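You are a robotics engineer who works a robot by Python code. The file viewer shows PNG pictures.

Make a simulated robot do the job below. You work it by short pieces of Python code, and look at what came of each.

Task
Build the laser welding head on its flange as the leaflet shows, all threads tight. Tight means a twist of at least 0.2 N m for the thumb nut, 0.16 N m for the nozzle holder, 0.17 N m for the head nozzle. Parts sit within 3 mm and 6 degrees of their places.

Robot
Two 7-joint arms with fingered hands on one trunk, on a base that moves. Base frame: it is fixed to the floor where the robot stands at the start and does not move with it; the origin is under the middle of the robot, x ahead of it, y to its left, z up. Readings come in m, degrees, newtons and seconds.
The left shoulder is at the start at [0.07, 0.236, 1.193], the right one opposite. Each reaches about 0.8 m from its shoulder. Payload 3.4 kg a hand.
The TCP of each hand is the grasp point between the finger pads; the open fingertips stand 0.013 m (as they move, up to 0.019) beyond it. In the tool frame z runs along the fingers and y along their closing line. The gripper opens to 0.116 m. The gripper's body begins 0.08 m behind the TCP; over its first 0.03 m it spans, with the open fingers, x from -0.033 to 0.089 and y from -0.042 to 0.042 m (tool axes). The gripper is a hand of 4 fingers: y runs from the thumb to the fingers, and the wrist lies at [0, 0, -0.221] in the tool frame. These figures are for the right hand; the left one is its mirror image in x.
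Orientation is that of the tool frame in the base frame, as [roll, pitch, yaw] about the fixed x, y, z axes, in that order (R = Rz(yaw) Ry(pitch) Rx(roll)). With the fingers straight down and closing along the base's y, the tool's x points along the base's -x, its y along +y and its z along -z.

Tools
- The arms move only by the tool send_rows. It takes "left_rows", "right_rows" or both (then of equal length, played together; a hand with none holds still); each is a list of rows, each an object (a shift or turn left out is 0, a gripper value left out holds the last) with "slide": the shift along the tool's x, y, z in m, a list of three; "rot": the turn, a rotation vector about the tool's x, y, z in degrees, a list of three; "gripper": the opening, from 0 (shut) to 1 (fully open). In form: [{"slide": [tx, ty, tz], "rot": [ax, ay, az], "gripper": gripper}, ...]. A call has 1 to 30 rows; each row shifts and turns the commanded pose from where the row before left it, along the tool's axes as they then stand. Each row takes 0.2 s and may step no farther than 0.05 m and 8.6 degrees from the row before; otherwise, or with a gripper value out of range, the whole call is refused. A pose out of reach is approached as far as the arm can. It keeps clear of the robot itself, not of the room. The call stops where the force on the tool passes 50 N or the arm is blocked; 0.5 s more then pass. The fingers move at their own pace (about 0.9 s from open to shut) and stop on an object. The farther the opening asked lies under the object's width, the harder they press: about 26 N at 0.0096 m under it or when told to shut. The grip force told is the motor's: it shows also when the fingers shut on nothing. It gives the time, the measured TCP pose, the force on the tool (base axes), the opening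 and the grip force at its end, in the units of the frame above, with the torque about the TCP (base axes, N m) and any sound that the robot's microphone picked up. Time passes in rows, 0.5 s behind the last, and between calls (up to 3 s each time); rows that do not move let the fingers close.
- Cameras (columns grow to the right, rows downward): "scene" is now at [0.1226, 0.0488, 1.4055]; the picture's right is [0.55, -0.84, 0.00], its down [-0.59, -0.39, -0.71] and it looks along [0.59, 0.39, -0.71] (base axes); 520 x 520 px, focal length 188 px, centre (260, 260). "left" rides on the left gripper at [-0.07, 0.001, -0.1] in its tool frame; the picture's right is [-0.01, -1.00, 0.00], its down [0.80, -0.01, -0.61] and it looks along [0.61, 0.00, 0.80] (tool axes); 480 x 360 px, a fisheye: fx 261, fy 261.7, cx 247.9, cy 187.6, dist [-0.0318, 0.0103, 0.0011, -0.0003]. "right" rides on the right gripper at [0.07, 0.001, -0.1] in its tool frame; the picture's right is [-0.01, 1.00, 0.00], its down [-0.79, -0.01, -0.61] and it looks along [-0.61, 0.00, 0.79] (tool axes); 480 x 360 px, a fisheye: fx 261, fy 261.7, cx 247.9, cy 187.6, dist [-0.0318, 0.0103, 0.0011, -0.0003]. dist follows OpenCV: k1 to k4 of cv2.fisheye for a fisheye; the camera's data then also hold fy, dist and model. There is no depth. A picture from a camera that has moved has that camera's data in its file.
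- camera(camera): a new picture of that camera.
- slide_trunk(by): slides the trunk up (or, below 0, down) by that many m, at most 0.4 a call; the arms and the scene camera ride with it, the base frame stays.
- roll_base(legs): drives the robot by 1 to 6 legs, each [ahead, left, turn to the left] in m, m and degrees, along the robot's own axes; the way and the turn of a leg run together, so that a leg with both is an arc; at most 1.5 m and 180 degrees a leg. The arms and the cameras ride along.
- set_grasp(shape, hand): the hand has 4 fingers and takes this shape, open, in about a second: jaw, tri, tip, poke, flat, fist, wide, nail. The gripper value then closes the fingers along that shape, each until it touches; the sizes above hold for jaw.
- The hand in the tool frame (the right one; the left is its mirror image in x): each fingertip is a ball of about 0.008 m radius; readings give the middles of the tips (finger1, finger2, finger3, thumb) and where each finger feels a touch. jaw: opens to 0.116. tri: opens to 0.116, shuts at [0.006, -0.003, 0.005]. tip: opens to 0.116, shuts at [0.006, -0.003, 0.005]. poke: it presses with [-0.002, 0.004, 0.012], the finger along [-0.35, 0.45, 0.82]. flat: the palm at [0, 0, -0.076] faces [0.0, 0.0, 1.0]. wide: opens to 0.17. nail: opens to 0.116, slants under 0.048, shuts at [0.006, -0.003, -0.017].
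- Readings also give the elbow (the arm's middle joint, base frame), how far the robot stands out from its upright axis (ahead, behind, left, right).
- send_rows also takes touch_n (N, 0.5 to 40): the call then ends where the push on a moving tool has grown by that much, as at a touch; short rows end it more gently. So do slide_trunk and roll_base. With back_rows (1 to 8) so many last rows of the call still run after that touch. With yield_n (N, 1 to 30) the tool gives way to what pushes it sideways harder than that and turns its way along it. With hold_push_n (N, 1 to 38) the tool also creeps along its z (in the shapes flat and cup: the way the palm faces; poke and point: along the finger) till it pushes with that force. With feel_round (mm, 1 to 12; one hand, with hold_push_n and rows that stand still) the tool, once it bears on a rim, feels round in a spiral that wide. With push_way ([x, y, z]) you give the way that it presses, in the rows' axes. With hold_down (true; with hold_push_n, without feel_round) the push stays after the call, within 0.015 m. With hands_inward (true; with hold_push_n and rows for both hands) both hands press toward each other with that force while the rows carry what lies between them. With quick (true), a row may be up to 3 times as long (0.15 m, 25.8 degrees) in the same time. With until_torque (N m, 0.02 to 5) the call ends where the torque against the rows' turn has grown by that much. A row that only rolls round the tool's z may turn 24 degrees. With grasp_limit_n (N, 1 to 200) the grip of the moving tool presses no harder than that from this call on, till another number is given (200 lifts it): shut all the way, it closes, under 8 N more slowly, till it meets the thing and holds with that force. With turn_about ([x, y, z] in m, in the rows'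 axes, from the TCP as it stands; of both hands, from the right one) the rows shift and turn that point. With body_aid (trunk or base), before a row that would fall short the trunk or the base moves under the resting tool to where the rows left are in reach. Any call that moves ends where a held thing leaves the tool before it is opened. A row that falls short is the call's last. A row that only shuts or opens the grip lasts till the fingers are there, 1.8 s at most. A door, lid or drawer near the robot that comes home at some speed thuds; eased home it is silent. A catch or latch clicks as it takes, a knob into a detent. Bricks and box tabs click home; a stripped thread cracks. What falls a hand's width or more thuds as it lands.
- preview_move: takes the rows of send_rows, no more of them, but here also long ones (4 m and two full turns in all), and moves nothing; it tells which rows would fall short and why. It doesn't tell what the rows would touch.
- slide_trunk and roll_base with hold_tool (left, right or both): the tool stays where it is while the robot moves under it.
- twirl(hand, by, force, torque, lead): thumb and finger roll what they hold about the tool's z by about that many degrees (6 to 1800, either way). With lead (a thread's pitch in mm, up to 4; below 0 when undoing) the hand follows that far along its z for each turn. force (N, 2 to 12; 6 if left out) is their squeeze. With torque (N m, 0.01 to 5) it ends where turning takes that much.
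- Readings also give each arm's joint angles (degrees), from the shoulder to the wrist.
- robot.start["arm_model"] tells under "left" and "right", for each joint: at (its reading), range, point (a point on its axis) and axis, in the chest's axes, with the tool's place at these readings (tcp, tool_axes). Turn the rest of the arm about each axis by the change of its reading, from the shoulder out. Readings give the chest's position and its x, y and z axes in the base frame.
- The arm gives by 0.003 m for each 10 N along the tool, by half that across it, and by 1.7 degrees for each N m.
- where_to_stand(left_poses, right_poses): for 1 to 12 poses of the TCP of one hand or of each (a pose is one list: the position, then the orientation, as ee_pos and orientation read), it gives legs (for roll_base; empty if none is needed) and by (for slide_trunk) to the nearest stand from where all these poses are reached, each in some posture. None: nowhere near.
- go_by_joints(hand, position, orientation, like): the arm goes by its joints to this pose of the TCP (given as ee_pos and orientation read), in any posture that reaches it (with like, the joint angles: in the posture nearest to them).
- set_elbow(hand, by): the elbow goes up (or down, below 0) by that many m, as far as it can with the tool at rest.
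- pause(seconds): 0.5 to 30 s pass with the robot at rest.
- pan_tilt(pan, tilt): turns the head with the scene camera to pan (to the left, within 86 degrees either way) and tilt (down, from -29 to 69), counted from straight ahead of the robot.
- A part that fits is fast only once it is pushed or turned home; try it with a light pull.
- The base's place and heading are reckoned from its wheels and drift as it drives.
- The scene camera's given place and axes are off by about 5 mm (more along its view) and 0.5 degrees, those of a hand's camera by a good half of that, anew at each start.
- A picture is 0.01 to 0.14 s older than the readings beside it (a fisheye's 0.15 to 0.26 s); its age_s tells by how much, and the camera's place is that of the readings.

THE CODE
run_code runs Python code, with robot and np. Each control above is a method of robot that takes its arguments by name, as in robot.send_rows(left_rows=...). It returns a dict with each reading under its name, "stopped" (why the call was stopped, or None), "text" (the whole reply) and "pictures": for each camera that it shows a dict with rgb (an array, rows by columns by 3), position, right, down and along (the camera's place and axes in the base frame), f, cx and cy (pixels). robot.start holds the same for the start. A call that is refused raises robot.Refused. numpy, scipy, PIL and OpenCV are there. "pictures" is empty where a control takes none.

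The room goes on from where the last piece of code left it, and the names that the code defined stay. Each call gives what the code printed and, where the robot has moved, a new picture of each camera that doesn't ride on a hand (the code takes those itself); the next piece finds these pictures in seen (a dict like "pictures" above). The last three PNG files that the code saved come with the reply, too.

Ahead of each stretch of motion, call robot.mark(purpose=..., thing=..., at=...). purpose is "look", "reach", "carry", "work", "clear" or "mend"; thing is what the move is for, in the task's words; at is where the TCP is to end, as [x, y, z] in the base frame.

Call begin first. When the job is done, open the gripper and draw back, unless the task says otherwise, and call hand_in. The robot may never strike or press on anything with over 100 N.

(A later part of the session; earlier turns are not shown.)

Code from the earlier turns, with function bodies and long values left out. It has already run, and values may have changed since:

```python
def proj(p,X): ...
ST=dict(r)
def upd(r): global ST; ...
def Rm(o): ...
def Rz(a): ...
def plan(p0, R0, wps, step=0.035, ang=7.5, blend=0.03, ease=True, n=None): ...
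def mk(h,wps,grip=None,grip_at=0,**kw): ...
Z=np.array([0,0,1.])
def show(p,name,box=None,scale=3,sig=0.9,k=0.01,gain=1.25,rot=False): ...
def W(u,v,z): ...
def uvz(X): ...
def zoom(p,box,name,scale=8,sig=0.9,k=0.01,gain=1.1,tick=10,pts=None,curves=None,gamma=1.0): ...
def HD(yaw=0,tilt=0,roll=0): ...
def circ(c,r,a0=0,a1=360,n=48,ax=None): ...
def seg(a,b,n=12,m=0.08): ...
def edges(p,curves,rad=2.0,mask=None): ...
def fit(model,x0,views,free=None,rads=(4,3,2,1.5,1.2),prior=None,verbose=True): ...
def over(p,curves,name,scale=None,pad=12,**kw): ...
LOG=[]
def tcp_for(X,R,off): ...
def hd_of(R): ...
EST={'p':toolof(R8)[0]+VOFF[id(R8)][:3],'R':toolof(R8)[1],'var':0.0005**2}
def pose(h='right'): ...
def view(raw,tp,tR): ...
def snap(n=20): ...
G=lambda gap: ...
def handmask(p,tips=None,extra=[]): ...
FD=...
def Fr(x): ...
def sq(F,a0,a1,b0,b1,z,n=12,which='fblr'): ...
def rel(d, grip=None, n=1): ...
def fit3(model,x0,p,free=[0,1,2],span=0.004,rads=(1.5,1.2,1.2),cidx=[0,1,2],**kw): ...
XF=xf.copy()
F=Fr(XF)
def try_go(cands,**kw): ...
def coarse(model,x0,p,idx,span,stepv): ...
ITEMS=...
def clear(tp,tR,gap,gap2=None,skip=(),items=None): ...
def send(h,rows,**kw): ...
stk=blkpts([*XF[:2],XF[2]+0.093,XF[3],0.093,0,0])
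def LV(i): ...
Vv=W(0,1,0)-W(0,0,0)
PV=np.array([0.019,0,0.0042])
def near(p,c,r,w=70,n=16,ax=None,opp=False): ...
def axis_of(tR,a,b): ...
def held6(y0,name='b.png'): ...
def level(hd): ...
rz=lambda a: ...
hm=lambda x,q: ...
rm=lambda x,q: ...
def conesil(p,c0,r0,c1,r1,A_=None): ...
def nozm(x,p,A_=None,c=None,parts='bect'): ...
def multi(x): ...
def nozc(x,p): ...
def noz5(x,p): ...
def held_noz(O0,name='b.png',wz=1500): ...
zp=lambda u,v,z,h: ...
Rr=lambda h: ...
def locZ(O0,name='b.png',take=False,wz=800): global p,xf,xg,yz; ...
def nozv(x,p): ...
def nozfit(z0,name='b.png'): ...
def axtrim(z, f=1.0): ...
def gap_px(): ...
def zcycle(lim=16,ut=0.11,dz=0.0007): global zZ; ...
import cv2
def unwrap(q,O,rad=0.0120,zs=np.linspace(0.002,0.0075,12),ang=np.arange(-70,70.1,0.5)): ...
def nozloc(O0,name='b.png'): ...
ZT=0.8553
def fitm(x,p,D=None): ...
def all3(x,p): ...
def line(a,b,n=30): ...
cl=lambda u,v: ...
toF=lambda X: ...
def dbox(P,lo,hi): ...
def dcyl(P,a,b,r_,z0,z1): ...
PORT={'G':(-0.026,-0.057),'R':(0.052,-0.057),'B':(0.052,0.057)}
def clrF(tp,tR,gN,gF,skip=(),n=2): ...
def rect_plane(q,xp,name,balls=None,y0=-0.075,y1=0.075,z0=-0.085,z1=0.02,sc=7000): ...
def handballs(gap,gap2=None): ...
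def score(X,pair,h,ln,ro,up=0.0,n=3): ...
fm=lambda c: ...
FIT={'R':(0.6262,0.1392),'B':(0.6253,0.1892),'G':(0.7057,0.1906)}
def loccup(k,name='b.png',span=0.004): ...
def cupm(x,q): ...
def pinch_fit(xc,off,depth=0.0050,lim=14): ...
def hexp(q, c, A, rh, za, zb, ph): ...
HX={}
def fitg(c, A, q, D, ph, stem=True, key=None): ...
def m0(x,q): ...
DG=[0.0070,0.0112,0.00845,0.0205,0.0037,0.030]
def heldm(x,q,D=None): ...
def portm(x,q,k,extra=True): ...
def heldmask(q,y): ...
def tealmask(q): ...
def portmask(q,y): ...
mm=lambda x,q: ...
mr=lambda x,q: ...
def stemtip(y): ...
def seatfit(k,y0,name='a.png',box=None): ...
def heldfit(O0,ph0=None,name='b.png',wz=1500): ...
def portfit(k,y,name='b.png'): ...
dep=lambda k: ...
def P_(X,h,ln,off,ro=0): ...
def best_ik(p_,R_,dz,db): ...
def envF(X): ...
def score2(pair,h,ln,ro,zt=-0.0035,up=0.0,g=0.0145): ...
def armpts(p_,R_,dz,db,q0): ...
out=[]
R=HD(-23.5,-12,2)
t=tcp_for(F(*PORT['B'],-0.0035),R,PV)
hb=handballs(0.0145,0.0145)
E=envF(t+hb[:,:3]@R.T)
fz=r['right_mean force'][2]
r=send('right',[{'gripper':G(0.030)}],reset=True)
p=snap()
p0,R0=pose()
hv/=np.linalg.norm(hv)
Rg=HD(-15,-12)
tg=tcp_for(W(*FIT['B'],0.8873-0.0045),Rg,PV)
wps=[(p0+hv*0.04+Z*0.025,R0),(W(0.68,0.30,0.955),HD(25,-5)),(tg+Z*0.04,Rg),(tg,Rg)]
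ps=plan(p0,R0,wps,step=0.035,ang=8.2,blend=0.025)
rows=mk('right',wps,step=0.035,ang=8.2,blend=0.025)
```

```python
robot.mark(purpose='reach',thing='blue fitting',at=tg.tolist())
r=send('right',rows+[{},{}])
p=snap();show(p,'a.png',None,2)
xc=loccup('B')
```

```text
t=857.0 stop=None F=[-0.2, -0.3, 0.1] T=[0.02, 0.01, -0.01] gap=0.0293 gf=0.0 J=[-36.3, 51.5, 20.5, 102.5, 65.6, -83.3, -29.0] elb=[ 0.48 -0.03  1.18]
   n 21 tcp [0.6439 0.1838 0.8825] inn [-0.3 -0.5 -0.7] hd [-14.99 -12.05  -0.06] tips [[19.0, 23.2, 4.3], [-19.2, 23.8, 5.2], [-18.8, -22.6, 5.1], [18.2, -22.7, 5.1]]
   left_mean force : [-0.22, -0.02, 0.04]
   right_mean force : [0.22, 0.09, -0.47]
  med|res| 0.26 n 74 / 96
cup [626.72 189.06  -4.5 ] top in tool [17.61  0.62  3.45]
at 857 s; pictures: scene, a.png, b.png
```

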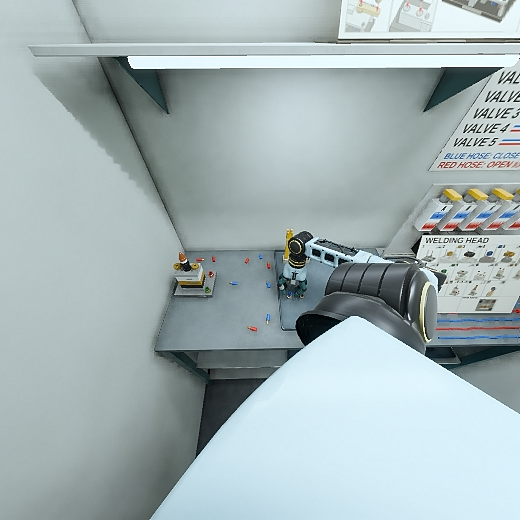

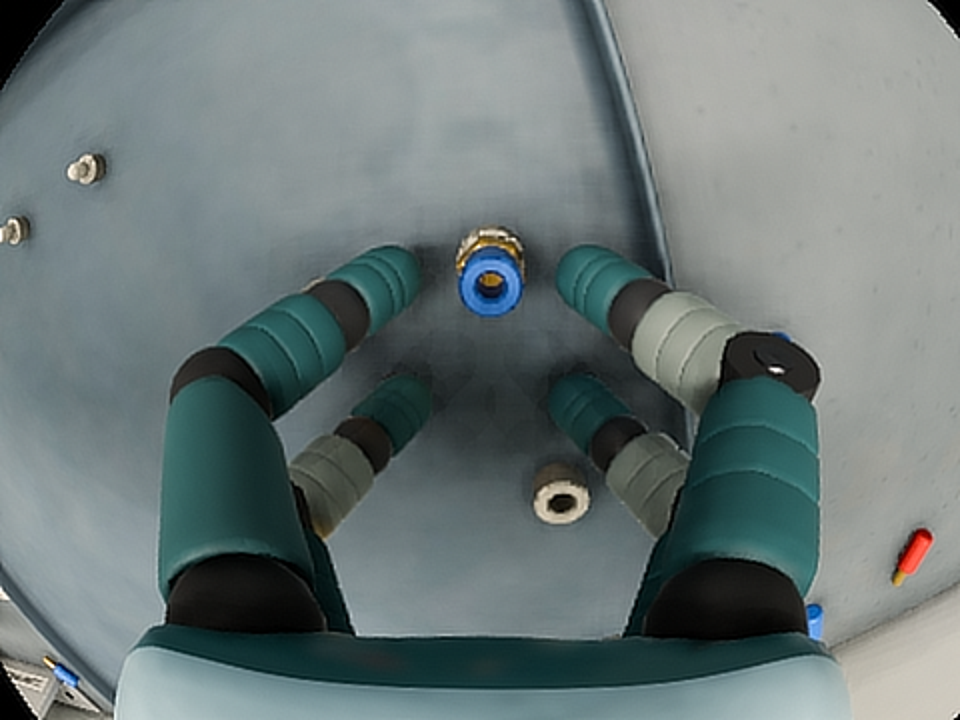

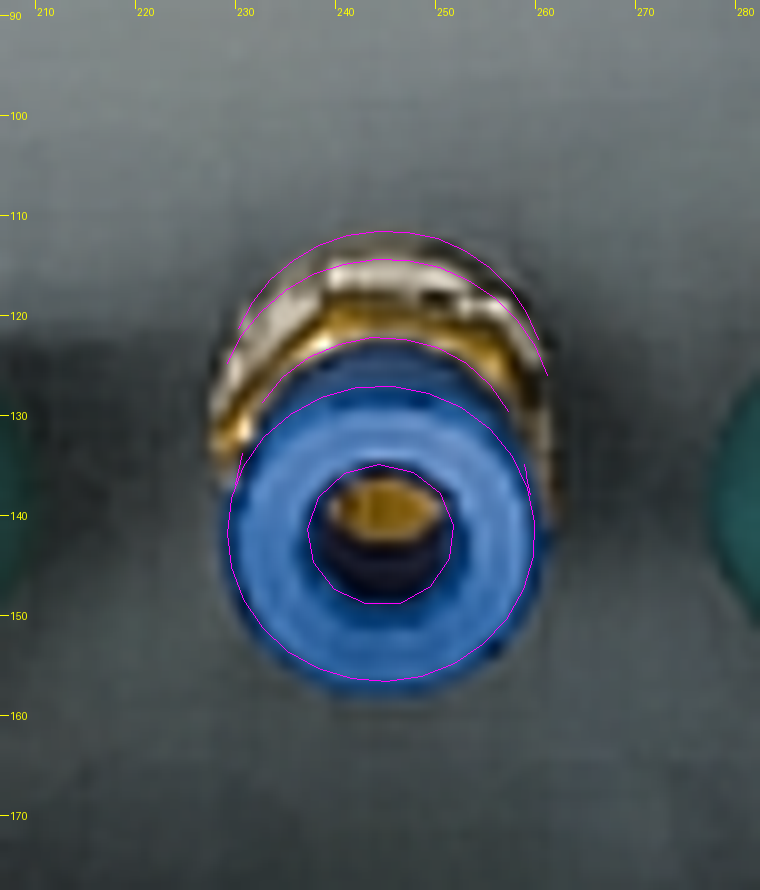

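```python
def cupt(x,q):
    c=W(x[0],x[1],x[2]);zt=0.8873
    return near(q,c+Z*ZT,0.009,60,14)+near(q,c+Z*0.8651,0.009,70,14)+near(q,c+Z*(zt-0.0006),x[3],100,24,opp=True)+near(q,c+Z*zt,x[4],60,14)+near(q,c+Z*zt,x[4],60,14,opp=True)
p['mask']=handmask(p)
x=coarse(cupt,[*FIT['B'],-0.0005,0.0071,0.0063],p,[0,1],[0.003,0.003],[0.0003]*2)
x=fit(cupt,x,[p],free=[0,1,3,4],rads=(1.5,1.2,1.0));print((x*1e3).round(2));over(p,cupt(x,p),'b.png',pad=12)
o=p['tR'].T@(W(x[0],x[1],0.8873+x[2])-p['tp']);print('top in tool',(o*1e3).round(2))
cg=lambda x,q:[circ(W(*x[:3])+Z*0.8651,0.009,n=30)]+near(q,W(*x[:3])+Z*ZT,0.009,60,14)
xg_=fit3(cg,np.array([*FIT['G'],0]),p,span=0.003);print('green cup',(xg_*1e3).round(2));over(p,cg(xg_,p),'c.png',pad=12)
xg2=fit(cg,np.array([*xg_[:2],-0.0005]),[p],free=[0,1]);print('green cup, z fixed',(xg2*1e3).round(2))
xc=x[:3].copy()
```

```text
med|res| 0.13 n 74 / 80
[ 6.2621e+02  1.8936e+02 -5.0000e-01  6.3900e+00  6.3100e+00]
top in tool [19.    0.78 -0.34]
  med|res| 0.08 n 35 / 44
green cup [ 7.0681e+02  1.9066e+02 -1.8000e-01]
  med|res| 0.08 n 35 / 44
green cup, z fixed [ 7.0707e+02  1.9064e+02 -5.0000e-01]
at 857 s; pictures: b.png, c.png
```

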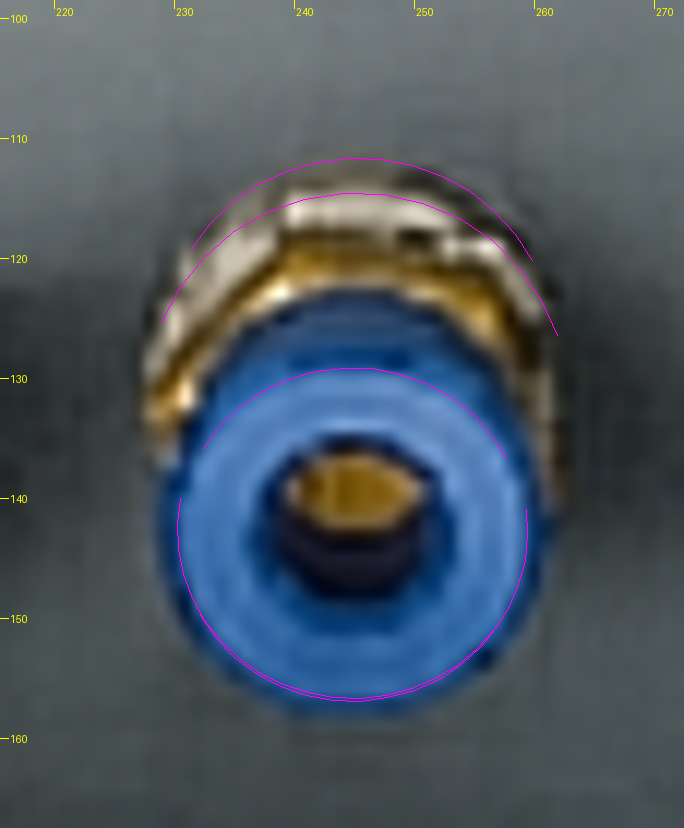

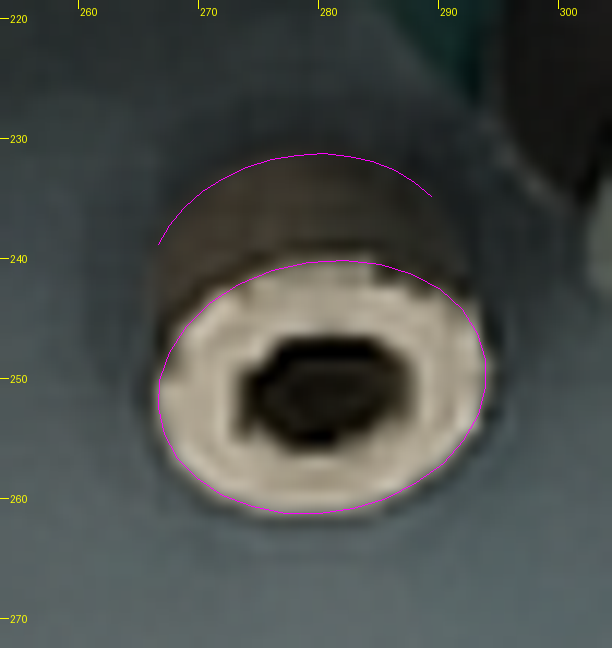

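```python
r=pinch_fit(xc,np.array([0.0189,0.0002,0.0042]),depth=0.0042)
ok=r['right_touch'][0] is not None and r['right_touch'][3] is not None and np.linalg.norm(r['right_mean force'])<3
print(ok);pin=snap()
if ok:
    robot.mark(purpose='carry',thing='blue fitting',at=tcp_for(F(*PORT['B'],-0.003),HD(-24,-12),PV).tolist())
    r=send('right',[{'slide':(EST['R'].T@(Z*dz)).tolist()} for dz in (0.003,0.005,0.012,0.022,0.020,0.008)]+[{}])
p=snap()
show(pin,'a.png',(205,100,290,175),10,gain=1.5);show(p,'b.png',(205,100,290,175),10,gain=1.5)
```

```text
trim [0.97 0.35 0.26]
t=859.2 stop=None F=[0.5, 0.2, 0.1] T=[-0.01, -0.02, 0.02] gap=0.0048 gf=13.9 J=[-36.0, 51.6, 20.3, 102.5, 65.6, -83.4, -28.9] elb=[ 0.48 -0.03  1.18]
   n 5 tcp [0.6443 0.1842 0.8826] inn [-1.4 -0.  -0.4] hd [-15.   -12.09  -0.11] tips [[18.5, 14.0, 4.1], [-18.3, 5.5, 4.6], [-18.9, -5.1, 4.4], [18.9, -10.4, 4.4]]
   left_mean force : [-0.08, 0.03, -0.05]
   right_mean force : [0.03, -0.19, 0.18]
   right_touch : [[0.0181, 0.0092, 0.004], None, None, [0.0184, -0.0041, 0.0043]]
  grip 13.9 gap 0.0048 t 0.0 tips [[18.5, 14.0, 4.1], [-18.3, 5.5, 4.6], [-18.9, -5.1, 4.4], [18.9, -10.4, 4.4]] touch [[0.0181, 0.0092, 0.004], None, None, [0.0184, -0.0041, 0.0043]] F [0.5, 0.2, 0.1]
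True
t=860.9 stop=None F=[-0.3, 0.0, -0.1] T=[-0.01, 0.01, -0.03] gap=0.0049 gf=14.1 J=[-41.2, 52.4, 33.2, 111.7, 70.0, -93.0, -25.7] elb=[ 0.47 -0.04  1.2 ]
   n 7 tcp [0.6447 0.1844 0.9528] inn [1.2 0.8 0.5] hd [-15.   -12.09  -0.1 ] tips [[18.5, 14.0, 4.1], [-18.3, 5.5, 4.6], [-18.9, -5.1, 4.4], [18.4, -8.7, 3.6]]
   right_touch : [[0.0182, 0.0089, 0.004], None, None, [0.0191, -0.0037, 0.0037]]
at 861 s; pictures: scene, a.png, b.png
```

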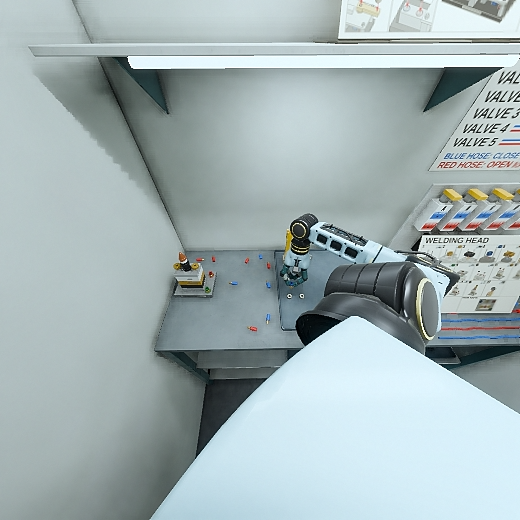

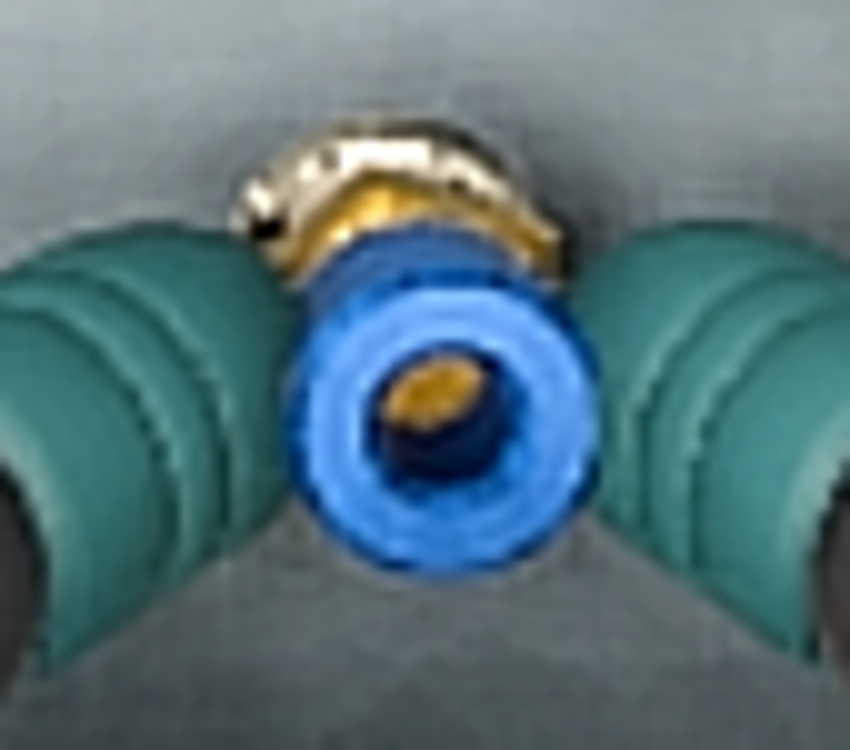

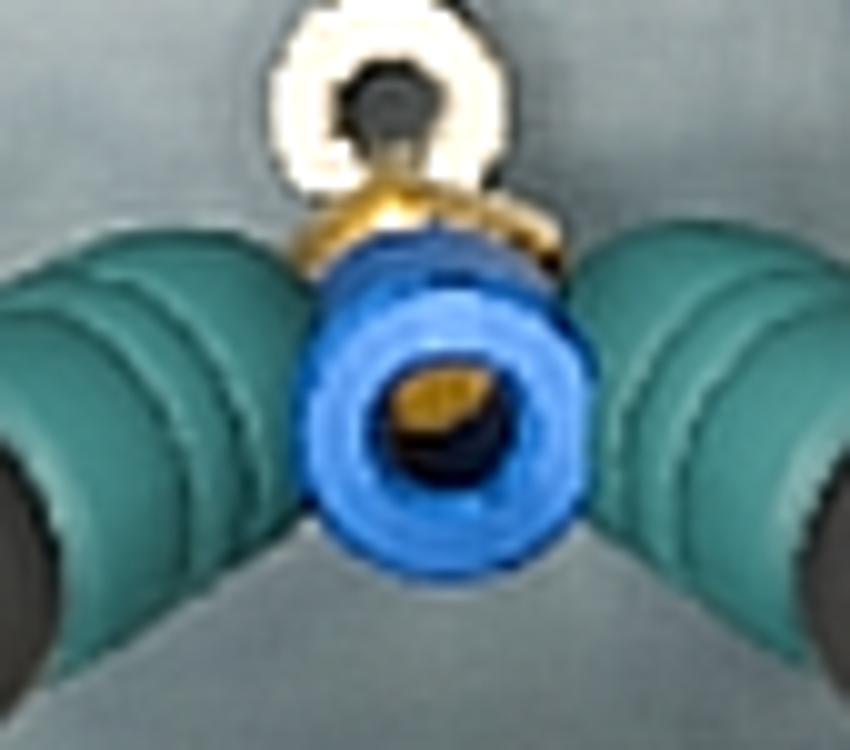

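```python
def topm(x,q,D):
    # x: top centre in tool (3), tilts (2), hex phase; D: face radius, bore radius, bore depth, bore-lip radius
    A=axis_of(q['tR'],x[3],x[4]);c=q['tp']+q['tR']@x[:3];z=A[:,2];rf,ri,dh,rl=D
    d=A.T@(np.array(q['position'])-c);az=np.degrees(np.arctan2(d[1],d[0]))
    o=[circ(c,rf,n=36,ax=A),circ(c-z*dh,ri,az+180-45,az+180+45,9,A),circ(c-z*0.0006,rl,az-50,az+50,9,A)]+near(q,c-z*0.0112,0.0067,50,12,ax=A)
    cs,vis=hexp(q,c,A,DG[2],0,0,x[5])
    vis=HX.setdefault('t',[np.dot((cs[i]+cs[(i+1)%6])/2-c,np.array(q['position'])-c)>0.00005 for i in range(6)])
    for i in range(6):
        if vis[i]:o.append(np.linspace(cs[i],cs[(i+1)%6],9)[1:-1]-z*0.0205)
    return o
q=LV(len(LOG)-3);q.pop('mask',None);HX.clear()
m1=lambda x,q:topm(x[:6],q,x[6:])
x0=np.array([*o,0,0,38,0.0063,0.003,0.0112,0.003])
xu=fit(m1,x0,[q],free=[0,1,5,6,8,9],rads=(2,1.5,1.2));print((xu[:3]*1e3).round(2),xu[3:6].round(1),(xu[6:]*1e3).round(2))
over(q,m1(xu,q),'a.png',pad=8)
```

```text
med|res| 0.13 n 78 / 87
[19.07  0.79 -0.34] [ 0.   0.  42.2] [ 6.28  3.   11.34  3.67]
at 861 s; pictures: a.png
```

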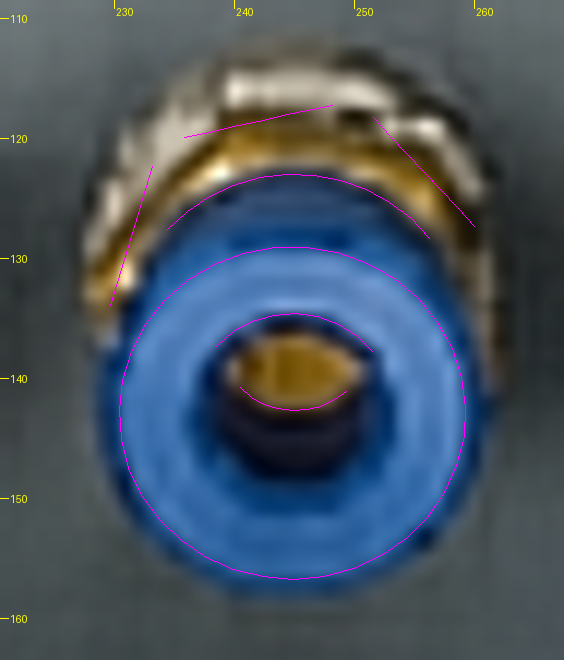

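```python
DT=[0.00628,0.003,0.01134,0.00367]
def topfit(O0,t0=(0,0),phs=range(0,60,6),name='b.png',wz=2000):
    p.pop('mask',None);best=None;mm=lambda x,q:topm(x,q,DT)
    for ph in phs:
        HX.clear();x0=coarse(mm,np.array([*O0,*t0,ph]),p,[0,1,3,4],[0.0012,0.0012,6,8],[0.0003,0.0003,1.5,1.5])
        y=fit(mm,x0,[p],rads=(1.5,1.2),prior=lambda x:np.array([(x[2]-O0[2])*wz]),verbose=False)
        E=edges(p,mm(y,p),1.2,None);res_=np.abs(((proj(p,np.vstack(mm(y,p)))-E[0])*E[1]).sum(1));sc_=(E[2]*(res_<0.4)).mean()
        print(ph,(y[:3]*1e3).round(2),y[3:].round(1),round(sc_,2))
        if best is None or sc_>best[0]:best=(sc_,y,dict(HX))
    y=best[1];HX.clear();HX.update(best[2]);print('held',(y[:3]*1e3).round(2),y[3:].round(1),round(best[0],2));over(p,mm(y,p),name,pad=10,gain=1.2);return y
yh=topfit([0.0192,0.0025,0.0])
```

```text
0 [19.08  2.84 -0.1 ] [ 1.10000000e+00 -4.10000000e+00  1.74265571e+08] 0.77
6 [19.08  2.86 -0.1 ] [ 1.  -4.5 12.4] 0.78
12 [19.08  2.86 -0.1 ] [ 1.  -4.4 11.9] 0.78
18 [19.08  2.85 -0.1 ] [ 1.1 -4.3 10.7] 0.72
24 [19.09  2.85 -0.11] [ 0.7 -5.1 19.4] 0.75
30 [19.28  2.86 -0.48] [ 0.8 -5.2 21.9] 0.72
36 [19.08  2.85 -0.09] [ 0.9 -4.4 38.4] 0.7
42 [19.08  2.85 -0.1 ] [ 1.1 -4.2 39.4] 0.72
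48 [19.09  2.85 -0.12] [ 1.4 -4.3 40.8] 0.75
54 [19.05  2.84 -0.09] [ 2.1 -3.6 58.9] 0.74
held [19.08  2.86 -0.1 ] [ 1.  -4.4 11.9] 0.78
at 861 s; pictures: b.png
```

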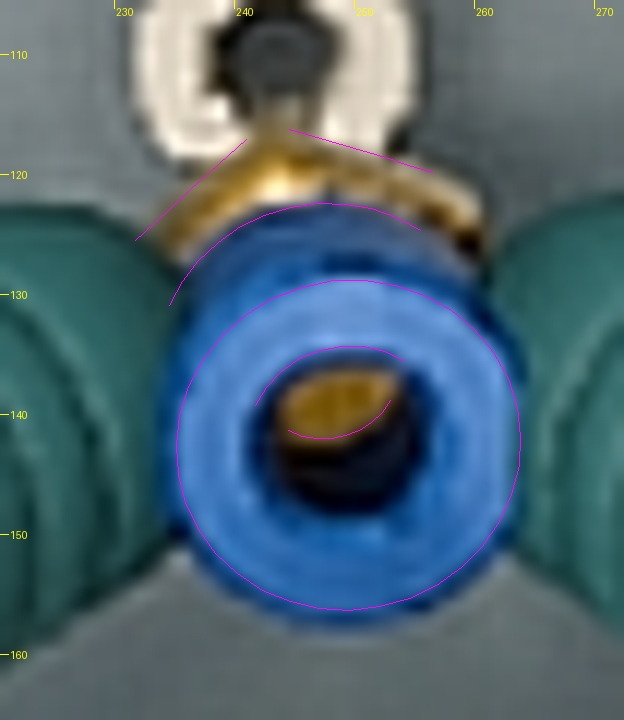

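```python
ITEMS['fitB']=[(*FIT['B'],0.009,0.8655)]
axB=p['tR'].T@axis_of(p['tR'],yh[3],yh[4])[:,2]
B0=np.array(ST['robot x, y, heading']);pre_=pose();ch0=(np.array(ST['chest position']),np.array(ST['chest axes']))
r=upd(robot.roll_base(legs=[[0,0,28]]))
print(r['stopped'],r['robot x, y, heading'],r.get('heard'),r['right_touch'],r['right_joint angles'],r['stands out'])
B1=np.array(r['robot x, y, heading']);Rt=Rz(B1[2]-B0[2])
EST['p']=np.r_[B1[:2],0]+Rt@(pre_[0]-np.r_[B0[:2],0]);EST['R']=Rt@pre_[1];EST['var']=0.0007**2
print(uvz(EST['p']),uvz(np.array(r['right_ee_pos'])-EST['p'])*1e3,hd_of(EST['R']),hd_of(Rm(r['right_orientation'])))
p=snap();show(p,'a.png',None,2)
```

```text
None [0.0426, 0.2906, 95.5] None [[0.0174, 0.0091, 0.004], None, None, [0.0192, -0.0035, 0.0046]] [-41.2, 52.4, 33.1, 111.6, 70.1, -93.0, -25.6] [0.328, 0.263, 0.318, 0.551]
[0.62028086 0.44631635 0.95275816] [-0.45875155 -2.68655007 -1.45816463] (np.float64(13.695761174165733), np.float64(-12.092435588053807), np.float64(-0.10176072799818814)) (np.float64(13.599999999999985), np.float64(-12.099999999999996), np.float64(-0.09777832149460823))
at 863 s; pictures: scene, a.png
```

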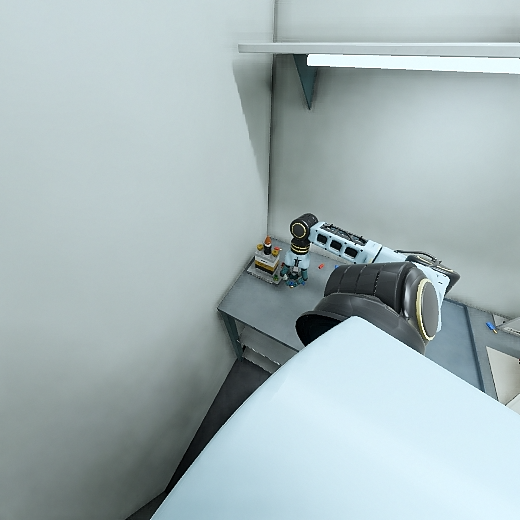

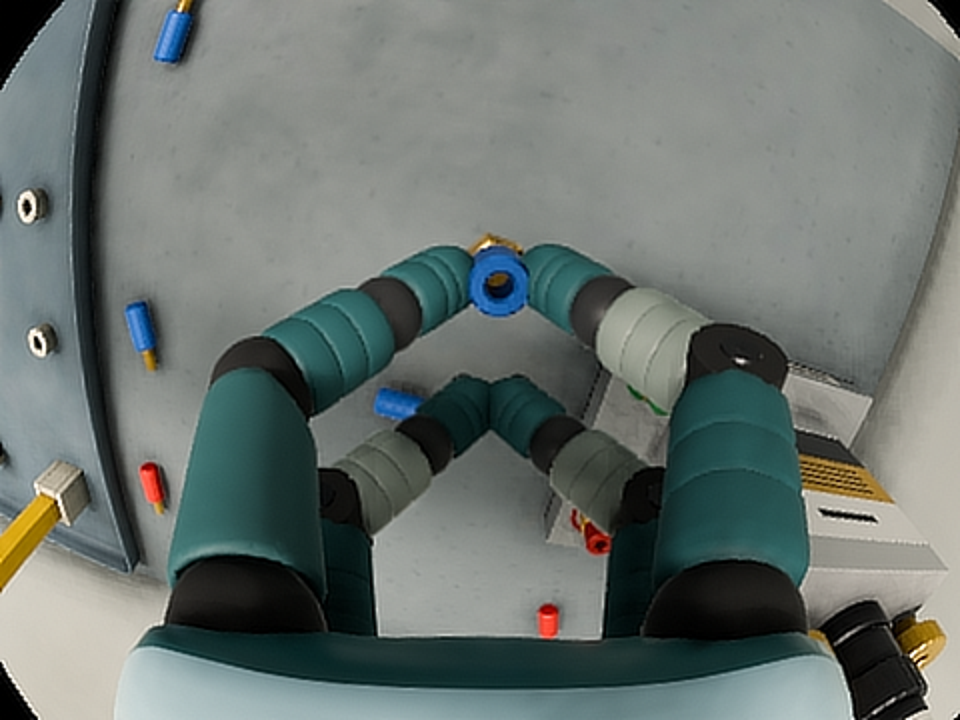

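```python
BC=uvz(np.r_[B1[:2],0])[:2]
def Tuv(x,uv):
    a=np.radians(x[3]);M=np.array([[np.cos(a),-np.sin(a)],[np.sin(a),np.cos(a)]]);c=np.array([0.66,0.45]);return c+M@(np.asarray(uv)-c)+x[:2]
def driftm(x,q):
    xf_=np.array([*Tuv(x,XF[:2]),XF[2]+x[2],XF[3]+x[3]]);Fx=Fr(xf_)
    o=[seg(Fx(FD['pf'],-0.075,-0.02),Fx(FD['pf'],0.075,-0.02),30,0.02),seg(Fx(FD['pf'],0.075,-0.02),Fx(-0.01,0.075,-0.02),10),seg(Fx(FD['pf'],-0.075,-0.02),Fx(0.0745,-0.075,-0.02),30,0.02),seg(Fx(0.0745,-0.075,-0.02),Fx(0.0745,-0.05,-0.02),8)]
    o+=[seg(Fx(-0.027,-0.042,0.0932),Fx(-0.027,0.042,0.0932),20),seg(Fx(-0.027,0.042,0.025),Fx(-0.027,0.042,0.09),16),seg(Fx(-0.027,0.042,0.0932),Fx(0.0,0.042,0.0932),6)]
    for k in ((0.6262,0.1894),(0.7063,0.1906)):o+=[circ(W(*Tuv(x,k),0.8651+x[2]),0.009,n=24)]
    return o
p['mask']=handmask(p)
zoom(p,(0,0,480,360),'a.png',2,curves=[proj(p,c) for c in driftm(np.zeros(4),p)])
x=coarse(driftm,np.zeros(4),p,[0,1,3],[0.012,0.012,1.6],[0.0008,0.0008,0.2]);xd=fit(driftm,x,[p],rads=(2,1.5,1.2));print((xd[:3]*1e3).round(2),xd[3].round(2))
zoom(p,(240,160,480,340),'b.png',4,curves=[proj(p,c) for c in driftm(xd,p)])
zoom(p,(0,80,80,200),'c.png',7,curves=[proj(p,c) for c in driftm(xd,p)])
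```

```text
med|res| 0.16 n 113 / 168
[-0.33  3.9   0.83] -0.08
at 863 s; pictures: a.png, b.png, c.png
```

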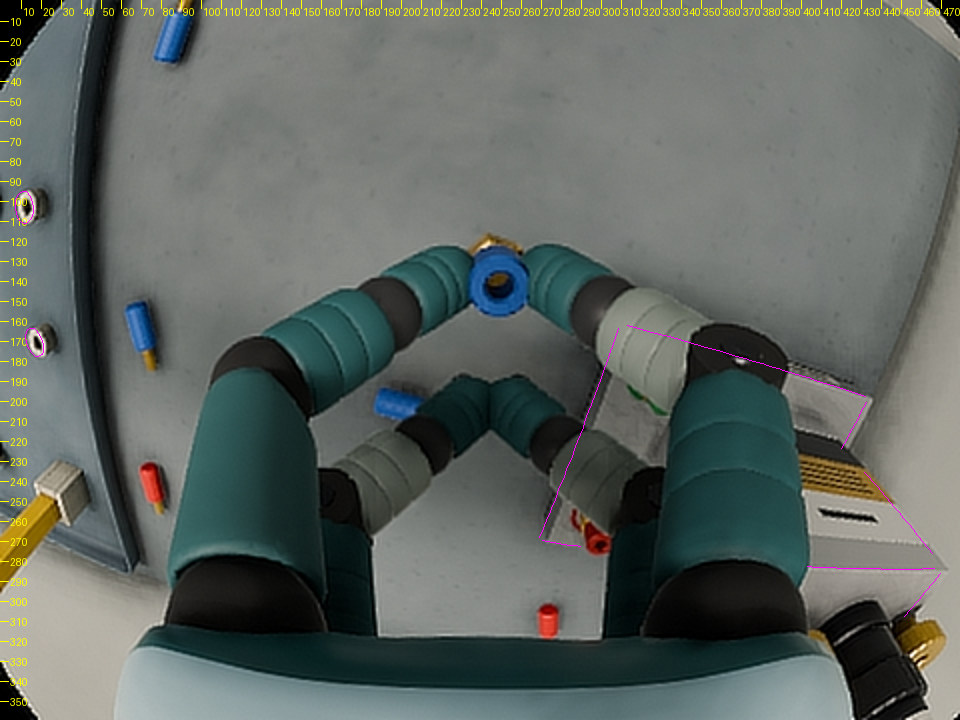

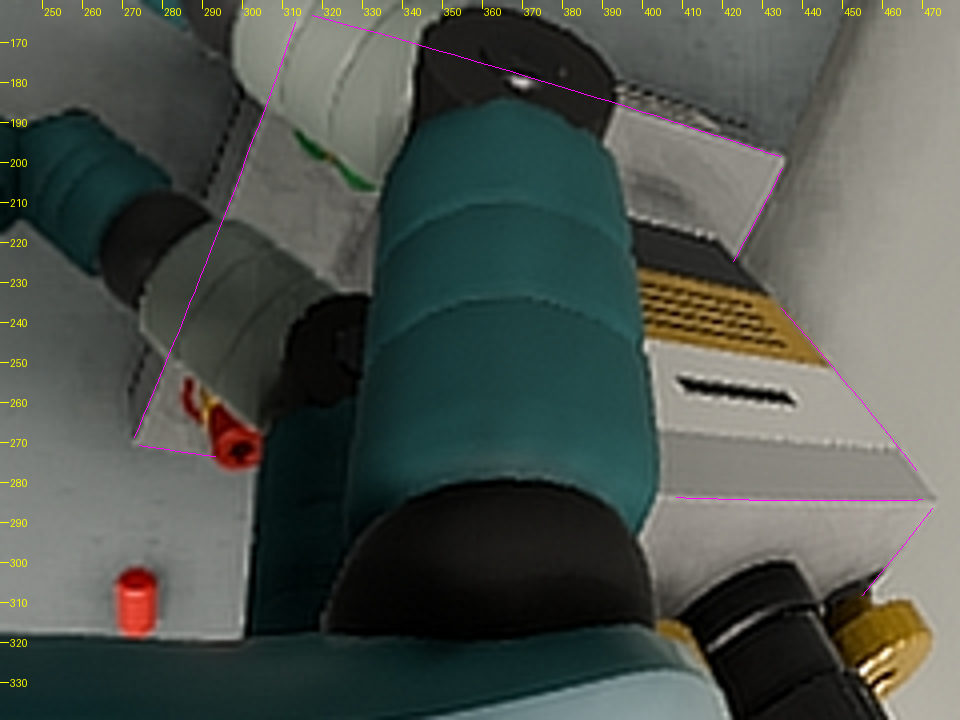

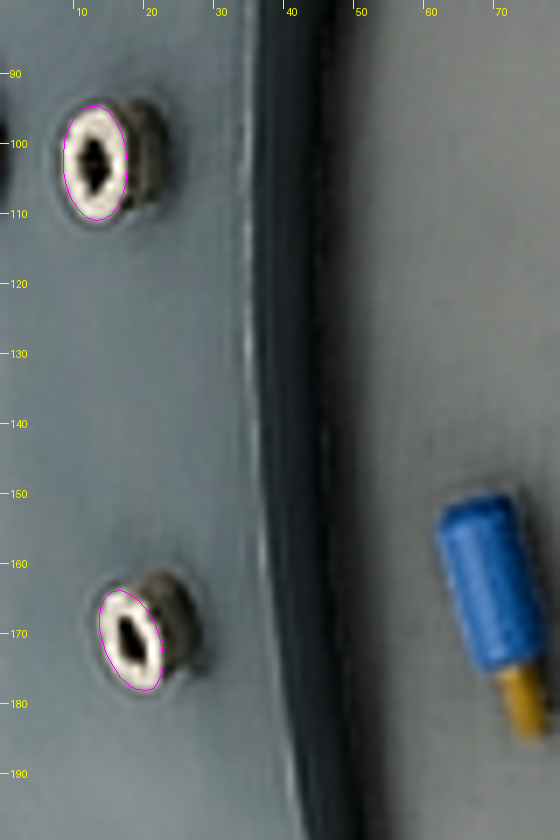

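```python
EST['p']=EST['p']-W(*xd[:3]);EST['var']=0.0003**2
p=view(p['raw'],*pose());yh=topfit([0.0191,0.0028,-0.0001],t0=(1,-4),phs=[12])
axB=p['tR'].T@axis_of(p['tR'],yh[3],yh[4])[:,2];print(ST['right_fingertips'])
def hb2(ys):
    o=[]
    for x,y in zip((0.019,-0.019,-0.019,0.019),ys):
        s=np.sign(y);yk=np.interp(abs(y),[0.004,0.016,0.021,0.033],[0.0388,0.046,0.0490,0.056])
        t=np.array([x,y,0.005]);k=np.array([x,s*yk,-0.033]);b=np.array([x,s*0.029,-0.076])
        for f in np.linspace(0,1,10): o.append([*(t*(1-f)+k*f),0.0083+0.003*f]);o.append([*(k*(1-f)+b*f),0.0113])
    return np.vstack([o,handballs(0.01)[-17:]])
def clr2(tp,tR,ys,n=4,skip=()):
    hb=hb2(ys);o={k:(v-hb[:,3]).min() for k,v in envF(tp+hb[:,:3]@tR.T).items() if k not in skip};ks=sorted(o,key=o.get)[:n];return [(k,round(float(o[k])*1e3,1)) for k in ks]
YS=[0.014,0.0055,-0.0051,-0.0087];YO=[0.0155,0.0155,-0.0155,-0.0155]
hexb=yh[:3]-axB*DG[3]
out=[]
for h in np.arange(-34,-12,1.5):
    for ln in np.arange(-15,-8.9,1.5):
        for ro in (0,1,2,3,4):
            R=HD(h,ln,ro);t=tcp_for(F(*PORT['B'],-0.020),R,hexb);a=clr2(t,R,YS);b=clr2(t,R,YO)
            tilt=np.degrees(np.arccos((R@axB)[2]));out.append((min(a[0][1],b[0][1]+1.5),h,ln,ro,tilt,a,b))
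out.sort(key=lambda t:-t[0])
for ro in range(5):
    for o_ in [o_ for o_ in out if o_[3]==ro][:2]:print(np.round(o_[:5],1),o_[5],o_[6])
```

```text
12 [19.08  2.73 -0.15] [ 0.1 -3.9  7.6] 0.61
held [19.08  2.73 -0.15] [ 0.1 -3.9  7.6] 0.61
[[0.0185, 0.014, 0.0041], [-0.0183, 0.0055, 0.0046], [-0.0189, -0.0051, 0.0044], [0.0184, -0.0087, 0.0036]]
[  1.6 -23.5 -12.    0.    3.8] [('wallL', 1.8), ('fplate', 2.5), ('stack', 3.1), ('sock', 3.9)] [('fplate', 0.1), ('sock', 0.5), ('wallL', 1.0), ('stack', 1.5)]
[  1.2 -23.5 -10.5   0.    4.1] [('wallL', 1.2), ('stack', 1.8), ('fplate', 3.0), ('sock', 3.7)] [('sock', 0.1), ('stack', 0.2), ('wallL', 0.4), ('fplate', 0.9)]
[  1.6 -22.  -12.    1.    2.8] [('wallL', 2.1), ('fplate', 2.7), ('stack', 3.7), ('sock', 4.3)] [('fplate', 0.1), ('sock', 1.2), ('wallL', 1.3), ('stack', 2.2)]
[  1.6 -22.  -10.5   1.    3.2] [('wallL', 1.6), ('stack', 2.4), ('fplate', 3.2), ('sock', 4.1)] [('wallL', 0.8), ('sock', 0.8), ('fplate', 0.8), ('stack', 0.9)]
[  2.  -20.5 -10.5   2.    2.4] [('wallL', 2.0), ('nuts', 2.3), ('stack', 3.1), ('fplate', 3.4)] [('fplate', 0.9), ('wallL', 1.1), ('sock', 1.5), ('stack', 1.7)]
[  1.9 -19.  -12.    2.    1.8] [('wallL', 1.9), ('nuts', 2.3), ('fplate', 3.3), ('stack', 4.8)] [('fplate', 0.7), ('wallL', 1.1), ('nuts', 2.3), ('sock', 2.6)]
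[  1.8 -16.  -15.    3.    3.1] [('stack', 1.8), ('nuts', 2.2), ('wallL', 2.7), ('fplate', 3.1)] [('fplate', 0.4), ('sock', 1.1), ('wallL', 1.8), ('stack', 1.8)]
[  1.4 -14.5 -15.    3.    3.1] [('stack', 1.4), ('nuts', 1.8), ('wallL', 2.1), ('fplate', 3.5)] [('fplate', 0.9), ('sock', 1.0), ('wallL', 1.3), ('stack', 1.4)]
[  0.8 -17.5 -15.    4.    3. ] [('nuts', 0.8), ('stack', 0.9), ('fplate', 2.6), ('sock', 3.9)] [('fplate', -0.5), ('sock', 0.4), ('nuts', 0.8), ('stack', 0.9)]
[  0.5 -16.  -15.    4.    3. ] [('nuts', 0.5), ('stack', 0.5), ('fplate', 3.0), ('wallL', 3.6)] [('fplate', 0.1), ('sock', 0.3), ('nuts', 0.5), ('stack', 0.5)]
at 863 s; pictures: b.png
```

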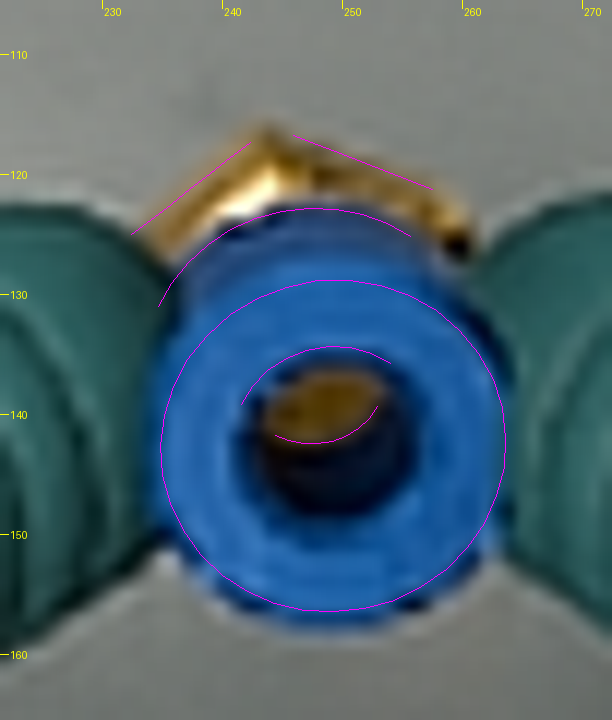

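```python
RB=HD(-22,-12,1.2);tipB=yh[:3]-axB*DG[5]
tH=tcp_for(F(PORT['B'][0]+0.009,PORT['B'][1]-0.005,-0.020+0.011),RB,tipB)
wps=[(W(0.755,0.475,0.96),RB),(tcp_for(F(0.072,0.040,0.030),RB,tipB),RB),(tH,RB)]
ps=plan(*pose(),wps,step=0.025,blend=0.02)
for a,b in ps:
    e=envF((a+b@tipB)[None]);k=min(e,key=lambda k:e[k][0]);print(np.round(uvz(a),3),round(hd_of(b)[0]),clr2(a,b,YS,2),'stem',k,round(float(e[k][0])*1e3-4,1))
rows=mk('right',wps,step=0.025,blend=0.02);print(robot.preview_move(right_rows=rows)['text'])
```

```text
[0.632 0.445 0.953] 11 [('stack', 34.2), ('nuts', 35.1)] stem table 68.8
[0.654 0.451 0.954] 5 [('nuts', 27.0), ('stack', 30.0)] stem fitG 67.3
[0.677 0.456 0.955] -1 [('nuts', 18.8), ('stack', 22.9)] stem fitG 61.6
[0.699 0.461 0.957] -7 [('stack', 17.0), ('nuts', 17.1)] stem nuts 61.9
[0.722 0.467 0.958] -13 [('stack', 19.6), ('nuts', 31.9)] stem fitR 53.6
[0.743 0.473 0.959] -19 [('stack', 37.1), ('wallB', 46.6)] stem fitR 46.0
[0.755 0.487 0.959] -22 [('wallB', 36.0), ('stack', 41.2)] stem fitR 39.4
[0.757 0.51  0.957] -22 [('noz', 32.4), ('wallB', 34.1)] stem fitR 33.7
[0.758 0.533 0.955] -22 [('noz', 17.9), ('stack', 27.6)] stem sock 33.4
[0.76  0.556 0.953] -22 [('noz', 10.9), ('stack', 23.4)] stem sock 25.0
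[0.761 0.578 0.951] -22 [('noz', 14.2), ('stack', 22.4)] stem sock 23.0
[0.762 0.6   0.947] -22 [('stack', 23.0), ('noz', 25.1)] stem sock 26.3
[0.758 0.612 0.932] -22 [('wallL', 14.3), ('stack', 19.3)] stem sock 27.8
[0.754 0.617 0.916] -22 [('wallL', 9.2), ('stack', 14.9)] stem fplate 14.4
[0.752 0.62  0.909] -22 [('wallL', 6.9), ('stack', 12.8)] stem fplate 7.0
every row is in reach
right fingertips at the last pose, as now bent (base frame): [[0.526, 0.825, 0.909], [0.562, 0.813, 0.901], [0.561, 0.803, 0.901], [0.523, 0.802, 0.909]]
at 863 s; pictures: scene
```

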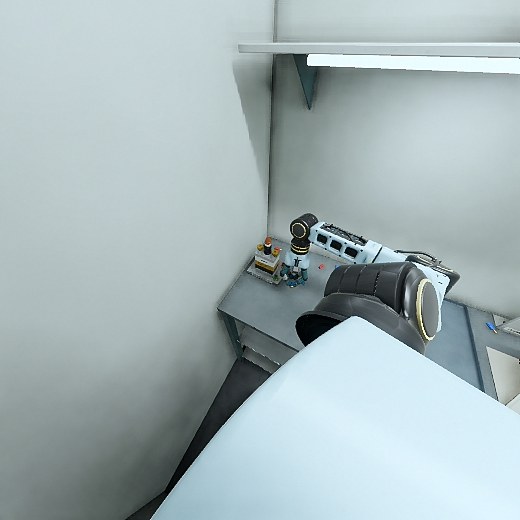

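```python
wps=[(W(0.768,0.462,0.96),RB),(tcp_for(F(0.080,0.036,0.030),RB,tipB),RB),(tH,RB)]
ps=plan(*pose(),wps,step=0.025,blend=0.02);print([clr2(a,b,YS,1)[0] for a,b in ps])
r=try_go([wps],step=0.025,blend=0.02)
p=snap(40);show(p,'a.png',None,2)
```

```text
[('stack', 35.3), ('nuts', 30.3), ('nuts', 25.0), ('nuts', 24.8), ('stack', 27.8), ('wallB', 43.3), ('wallB', 26.6), ('wallB', 22.7), ('wallB', 22.3), ('wallB', 21.8), ('noz', 19.2), ('wallB', 21.0), ('wallB', 21.8), ('wallL', 15.9), ('wallL', 9.8), ('wallL', 6.9)]
path 0 16
t=867.1 stop=None F=[0.5, -0.3, 0.0] T=[0.01, 0.0, -0.02] gap=0.0051 gf=13.5 J=[34.2, 47.8, -12.8, 41.6, 58.7, -84.3, -17.8] elb=[0.59 0.38 1.19]
   n 18 tcp [0.7513 0.6201 0.9084] inn [-1.2  1.2 -1.1] hd [-21.98 -11.95   1.16] tips [[18.5, 13.2, 3.7], [-18.3, 5.5, 4.6], [-18.9, -5.1, 4.4], [18.4, -10.1, 4.3]]
   left_mean force : [0.18, 0.24, 0.2]
   right_mean force : [0.04, -0.02, -0.42]
   right_touch : [[0.0173, 0.0085, 0.0039], None, None, [0.0199, -0.0045, 0.0047]]
at 867 s; pictures: scene, a.png
```

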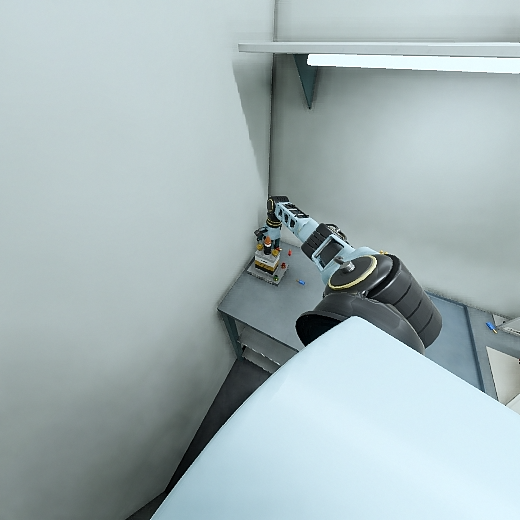

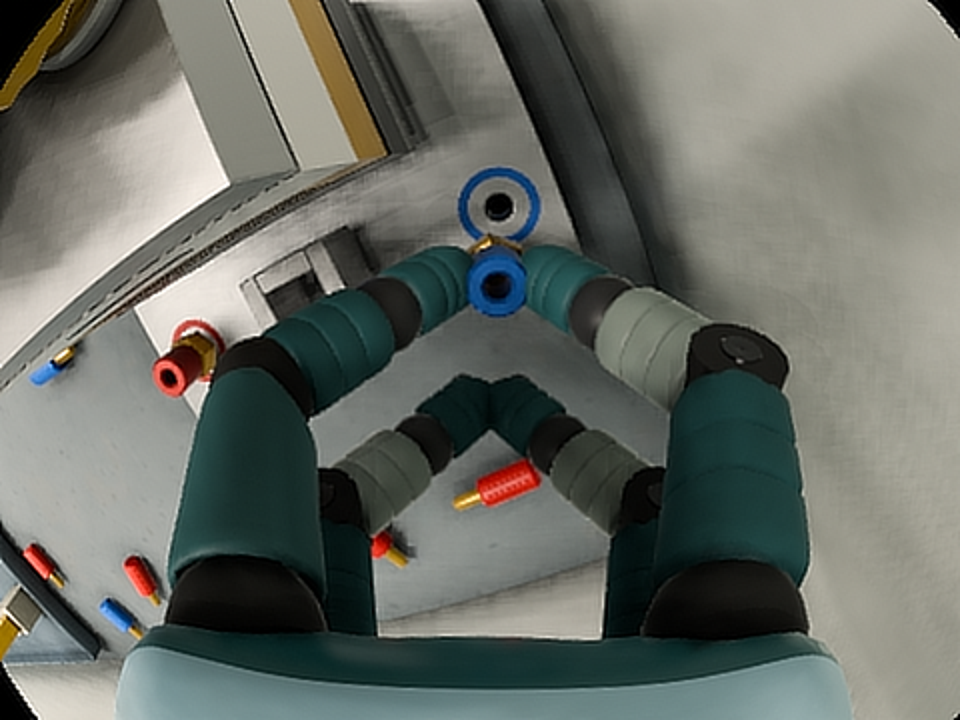

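```python
yh=topfit([0.0191,0.0024,-0.0001],t0=(0,-2.5),phs=[6,12],name='c.png')
axB=p['tR'].T@axis_of(p['tR'],yh[3],yh[4])[:,2];tipB=yh[:3]-axB*DG[5];print('stem tip in tool',(tipB*1e3).round(2))
def bluem(x,q):
    Fx=Fr(np.array([*x[:3],XF[3]]));c=Fx(*PORT['B'],-0.020)
    return [circ(c,0.0118,n=40),circ(c,0.0093,n=34),circ(c,0.0042,n=20),seg(Fx(0.0,0.0748,-0.02),Fx(0.0745,0.0748,-0.02),30,0.02),seg(Fx(0.0745,-0.075,-0.02),Fx(0.0745,0.075,-0.02),40,0.02),seg(Fx(0.04,-0.0748,-0.02),Fx(0.0745,-0.0748,-0.02),10),
      seg(Fx(0.027,0.042,0.0932),Fx(0.012,0.042,0.0932),14),seg(Fx(0.027,0.042,0.0932),Fx(0.027,0.01,0.0932),14)]+sq(Fx,0.044,0.060,-0.008,0.008,0.006,6)
m=np.zeros((360,480),np.uint8)
for pts in heldmask(p,yh):cv2.fillConvexPoly(m,cv2.convexHull(proj(p,pts).round().astype(np.int32)),1)
p['mask']=handmask(p)|(cv2.dilate(m,np.ones((3,3),np.uint8))>0)
x=coarse(bluem,XF[:3],p,[0,1,2],[0.003,0.003,0.002],[0.0003]*3);x=fit(bluem,x,[p],rads=(2,1.5,1.2));print('all',((x-XF[:3])*1e3).round(2))
mr=lambda x,q:bluem(x,q)[:3];xr=fit(mr,x,[p],free=[0,1],rads=(1.5,1.2));print('ring',((xr-XF[:3])*1e3).round(2))
zoom(p,(40,0,340,220),'a.png',3,curves=[proj(p,c) for c in bluem(x,p)])
over(p,mr(xr,p)+[circ(p['tp']+p['tR']@tipB,0.0037)],'b.png',pad=10)
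```

```text
6 [18.92  2.34 -0.13] [ 1.4 -1.4 11.7] 0.54
12 [18.92  2.34 -0.14] [ 1.4 -1.5 12. ] 0.53
held [18.92  2.34 -0.13] [ 1.4 -1.4 11.7] 0.54
stem tip in tool [13.23  0.95 30.31]
  med|res| 0.22 n 125 / 226
all [-1.83  2.4   1.46]
  med|res| 0.26 n 75 / 94
ring [-2.03  2.43  1.46]
at 867 s; pictures: c.png, a.png, b.png
```

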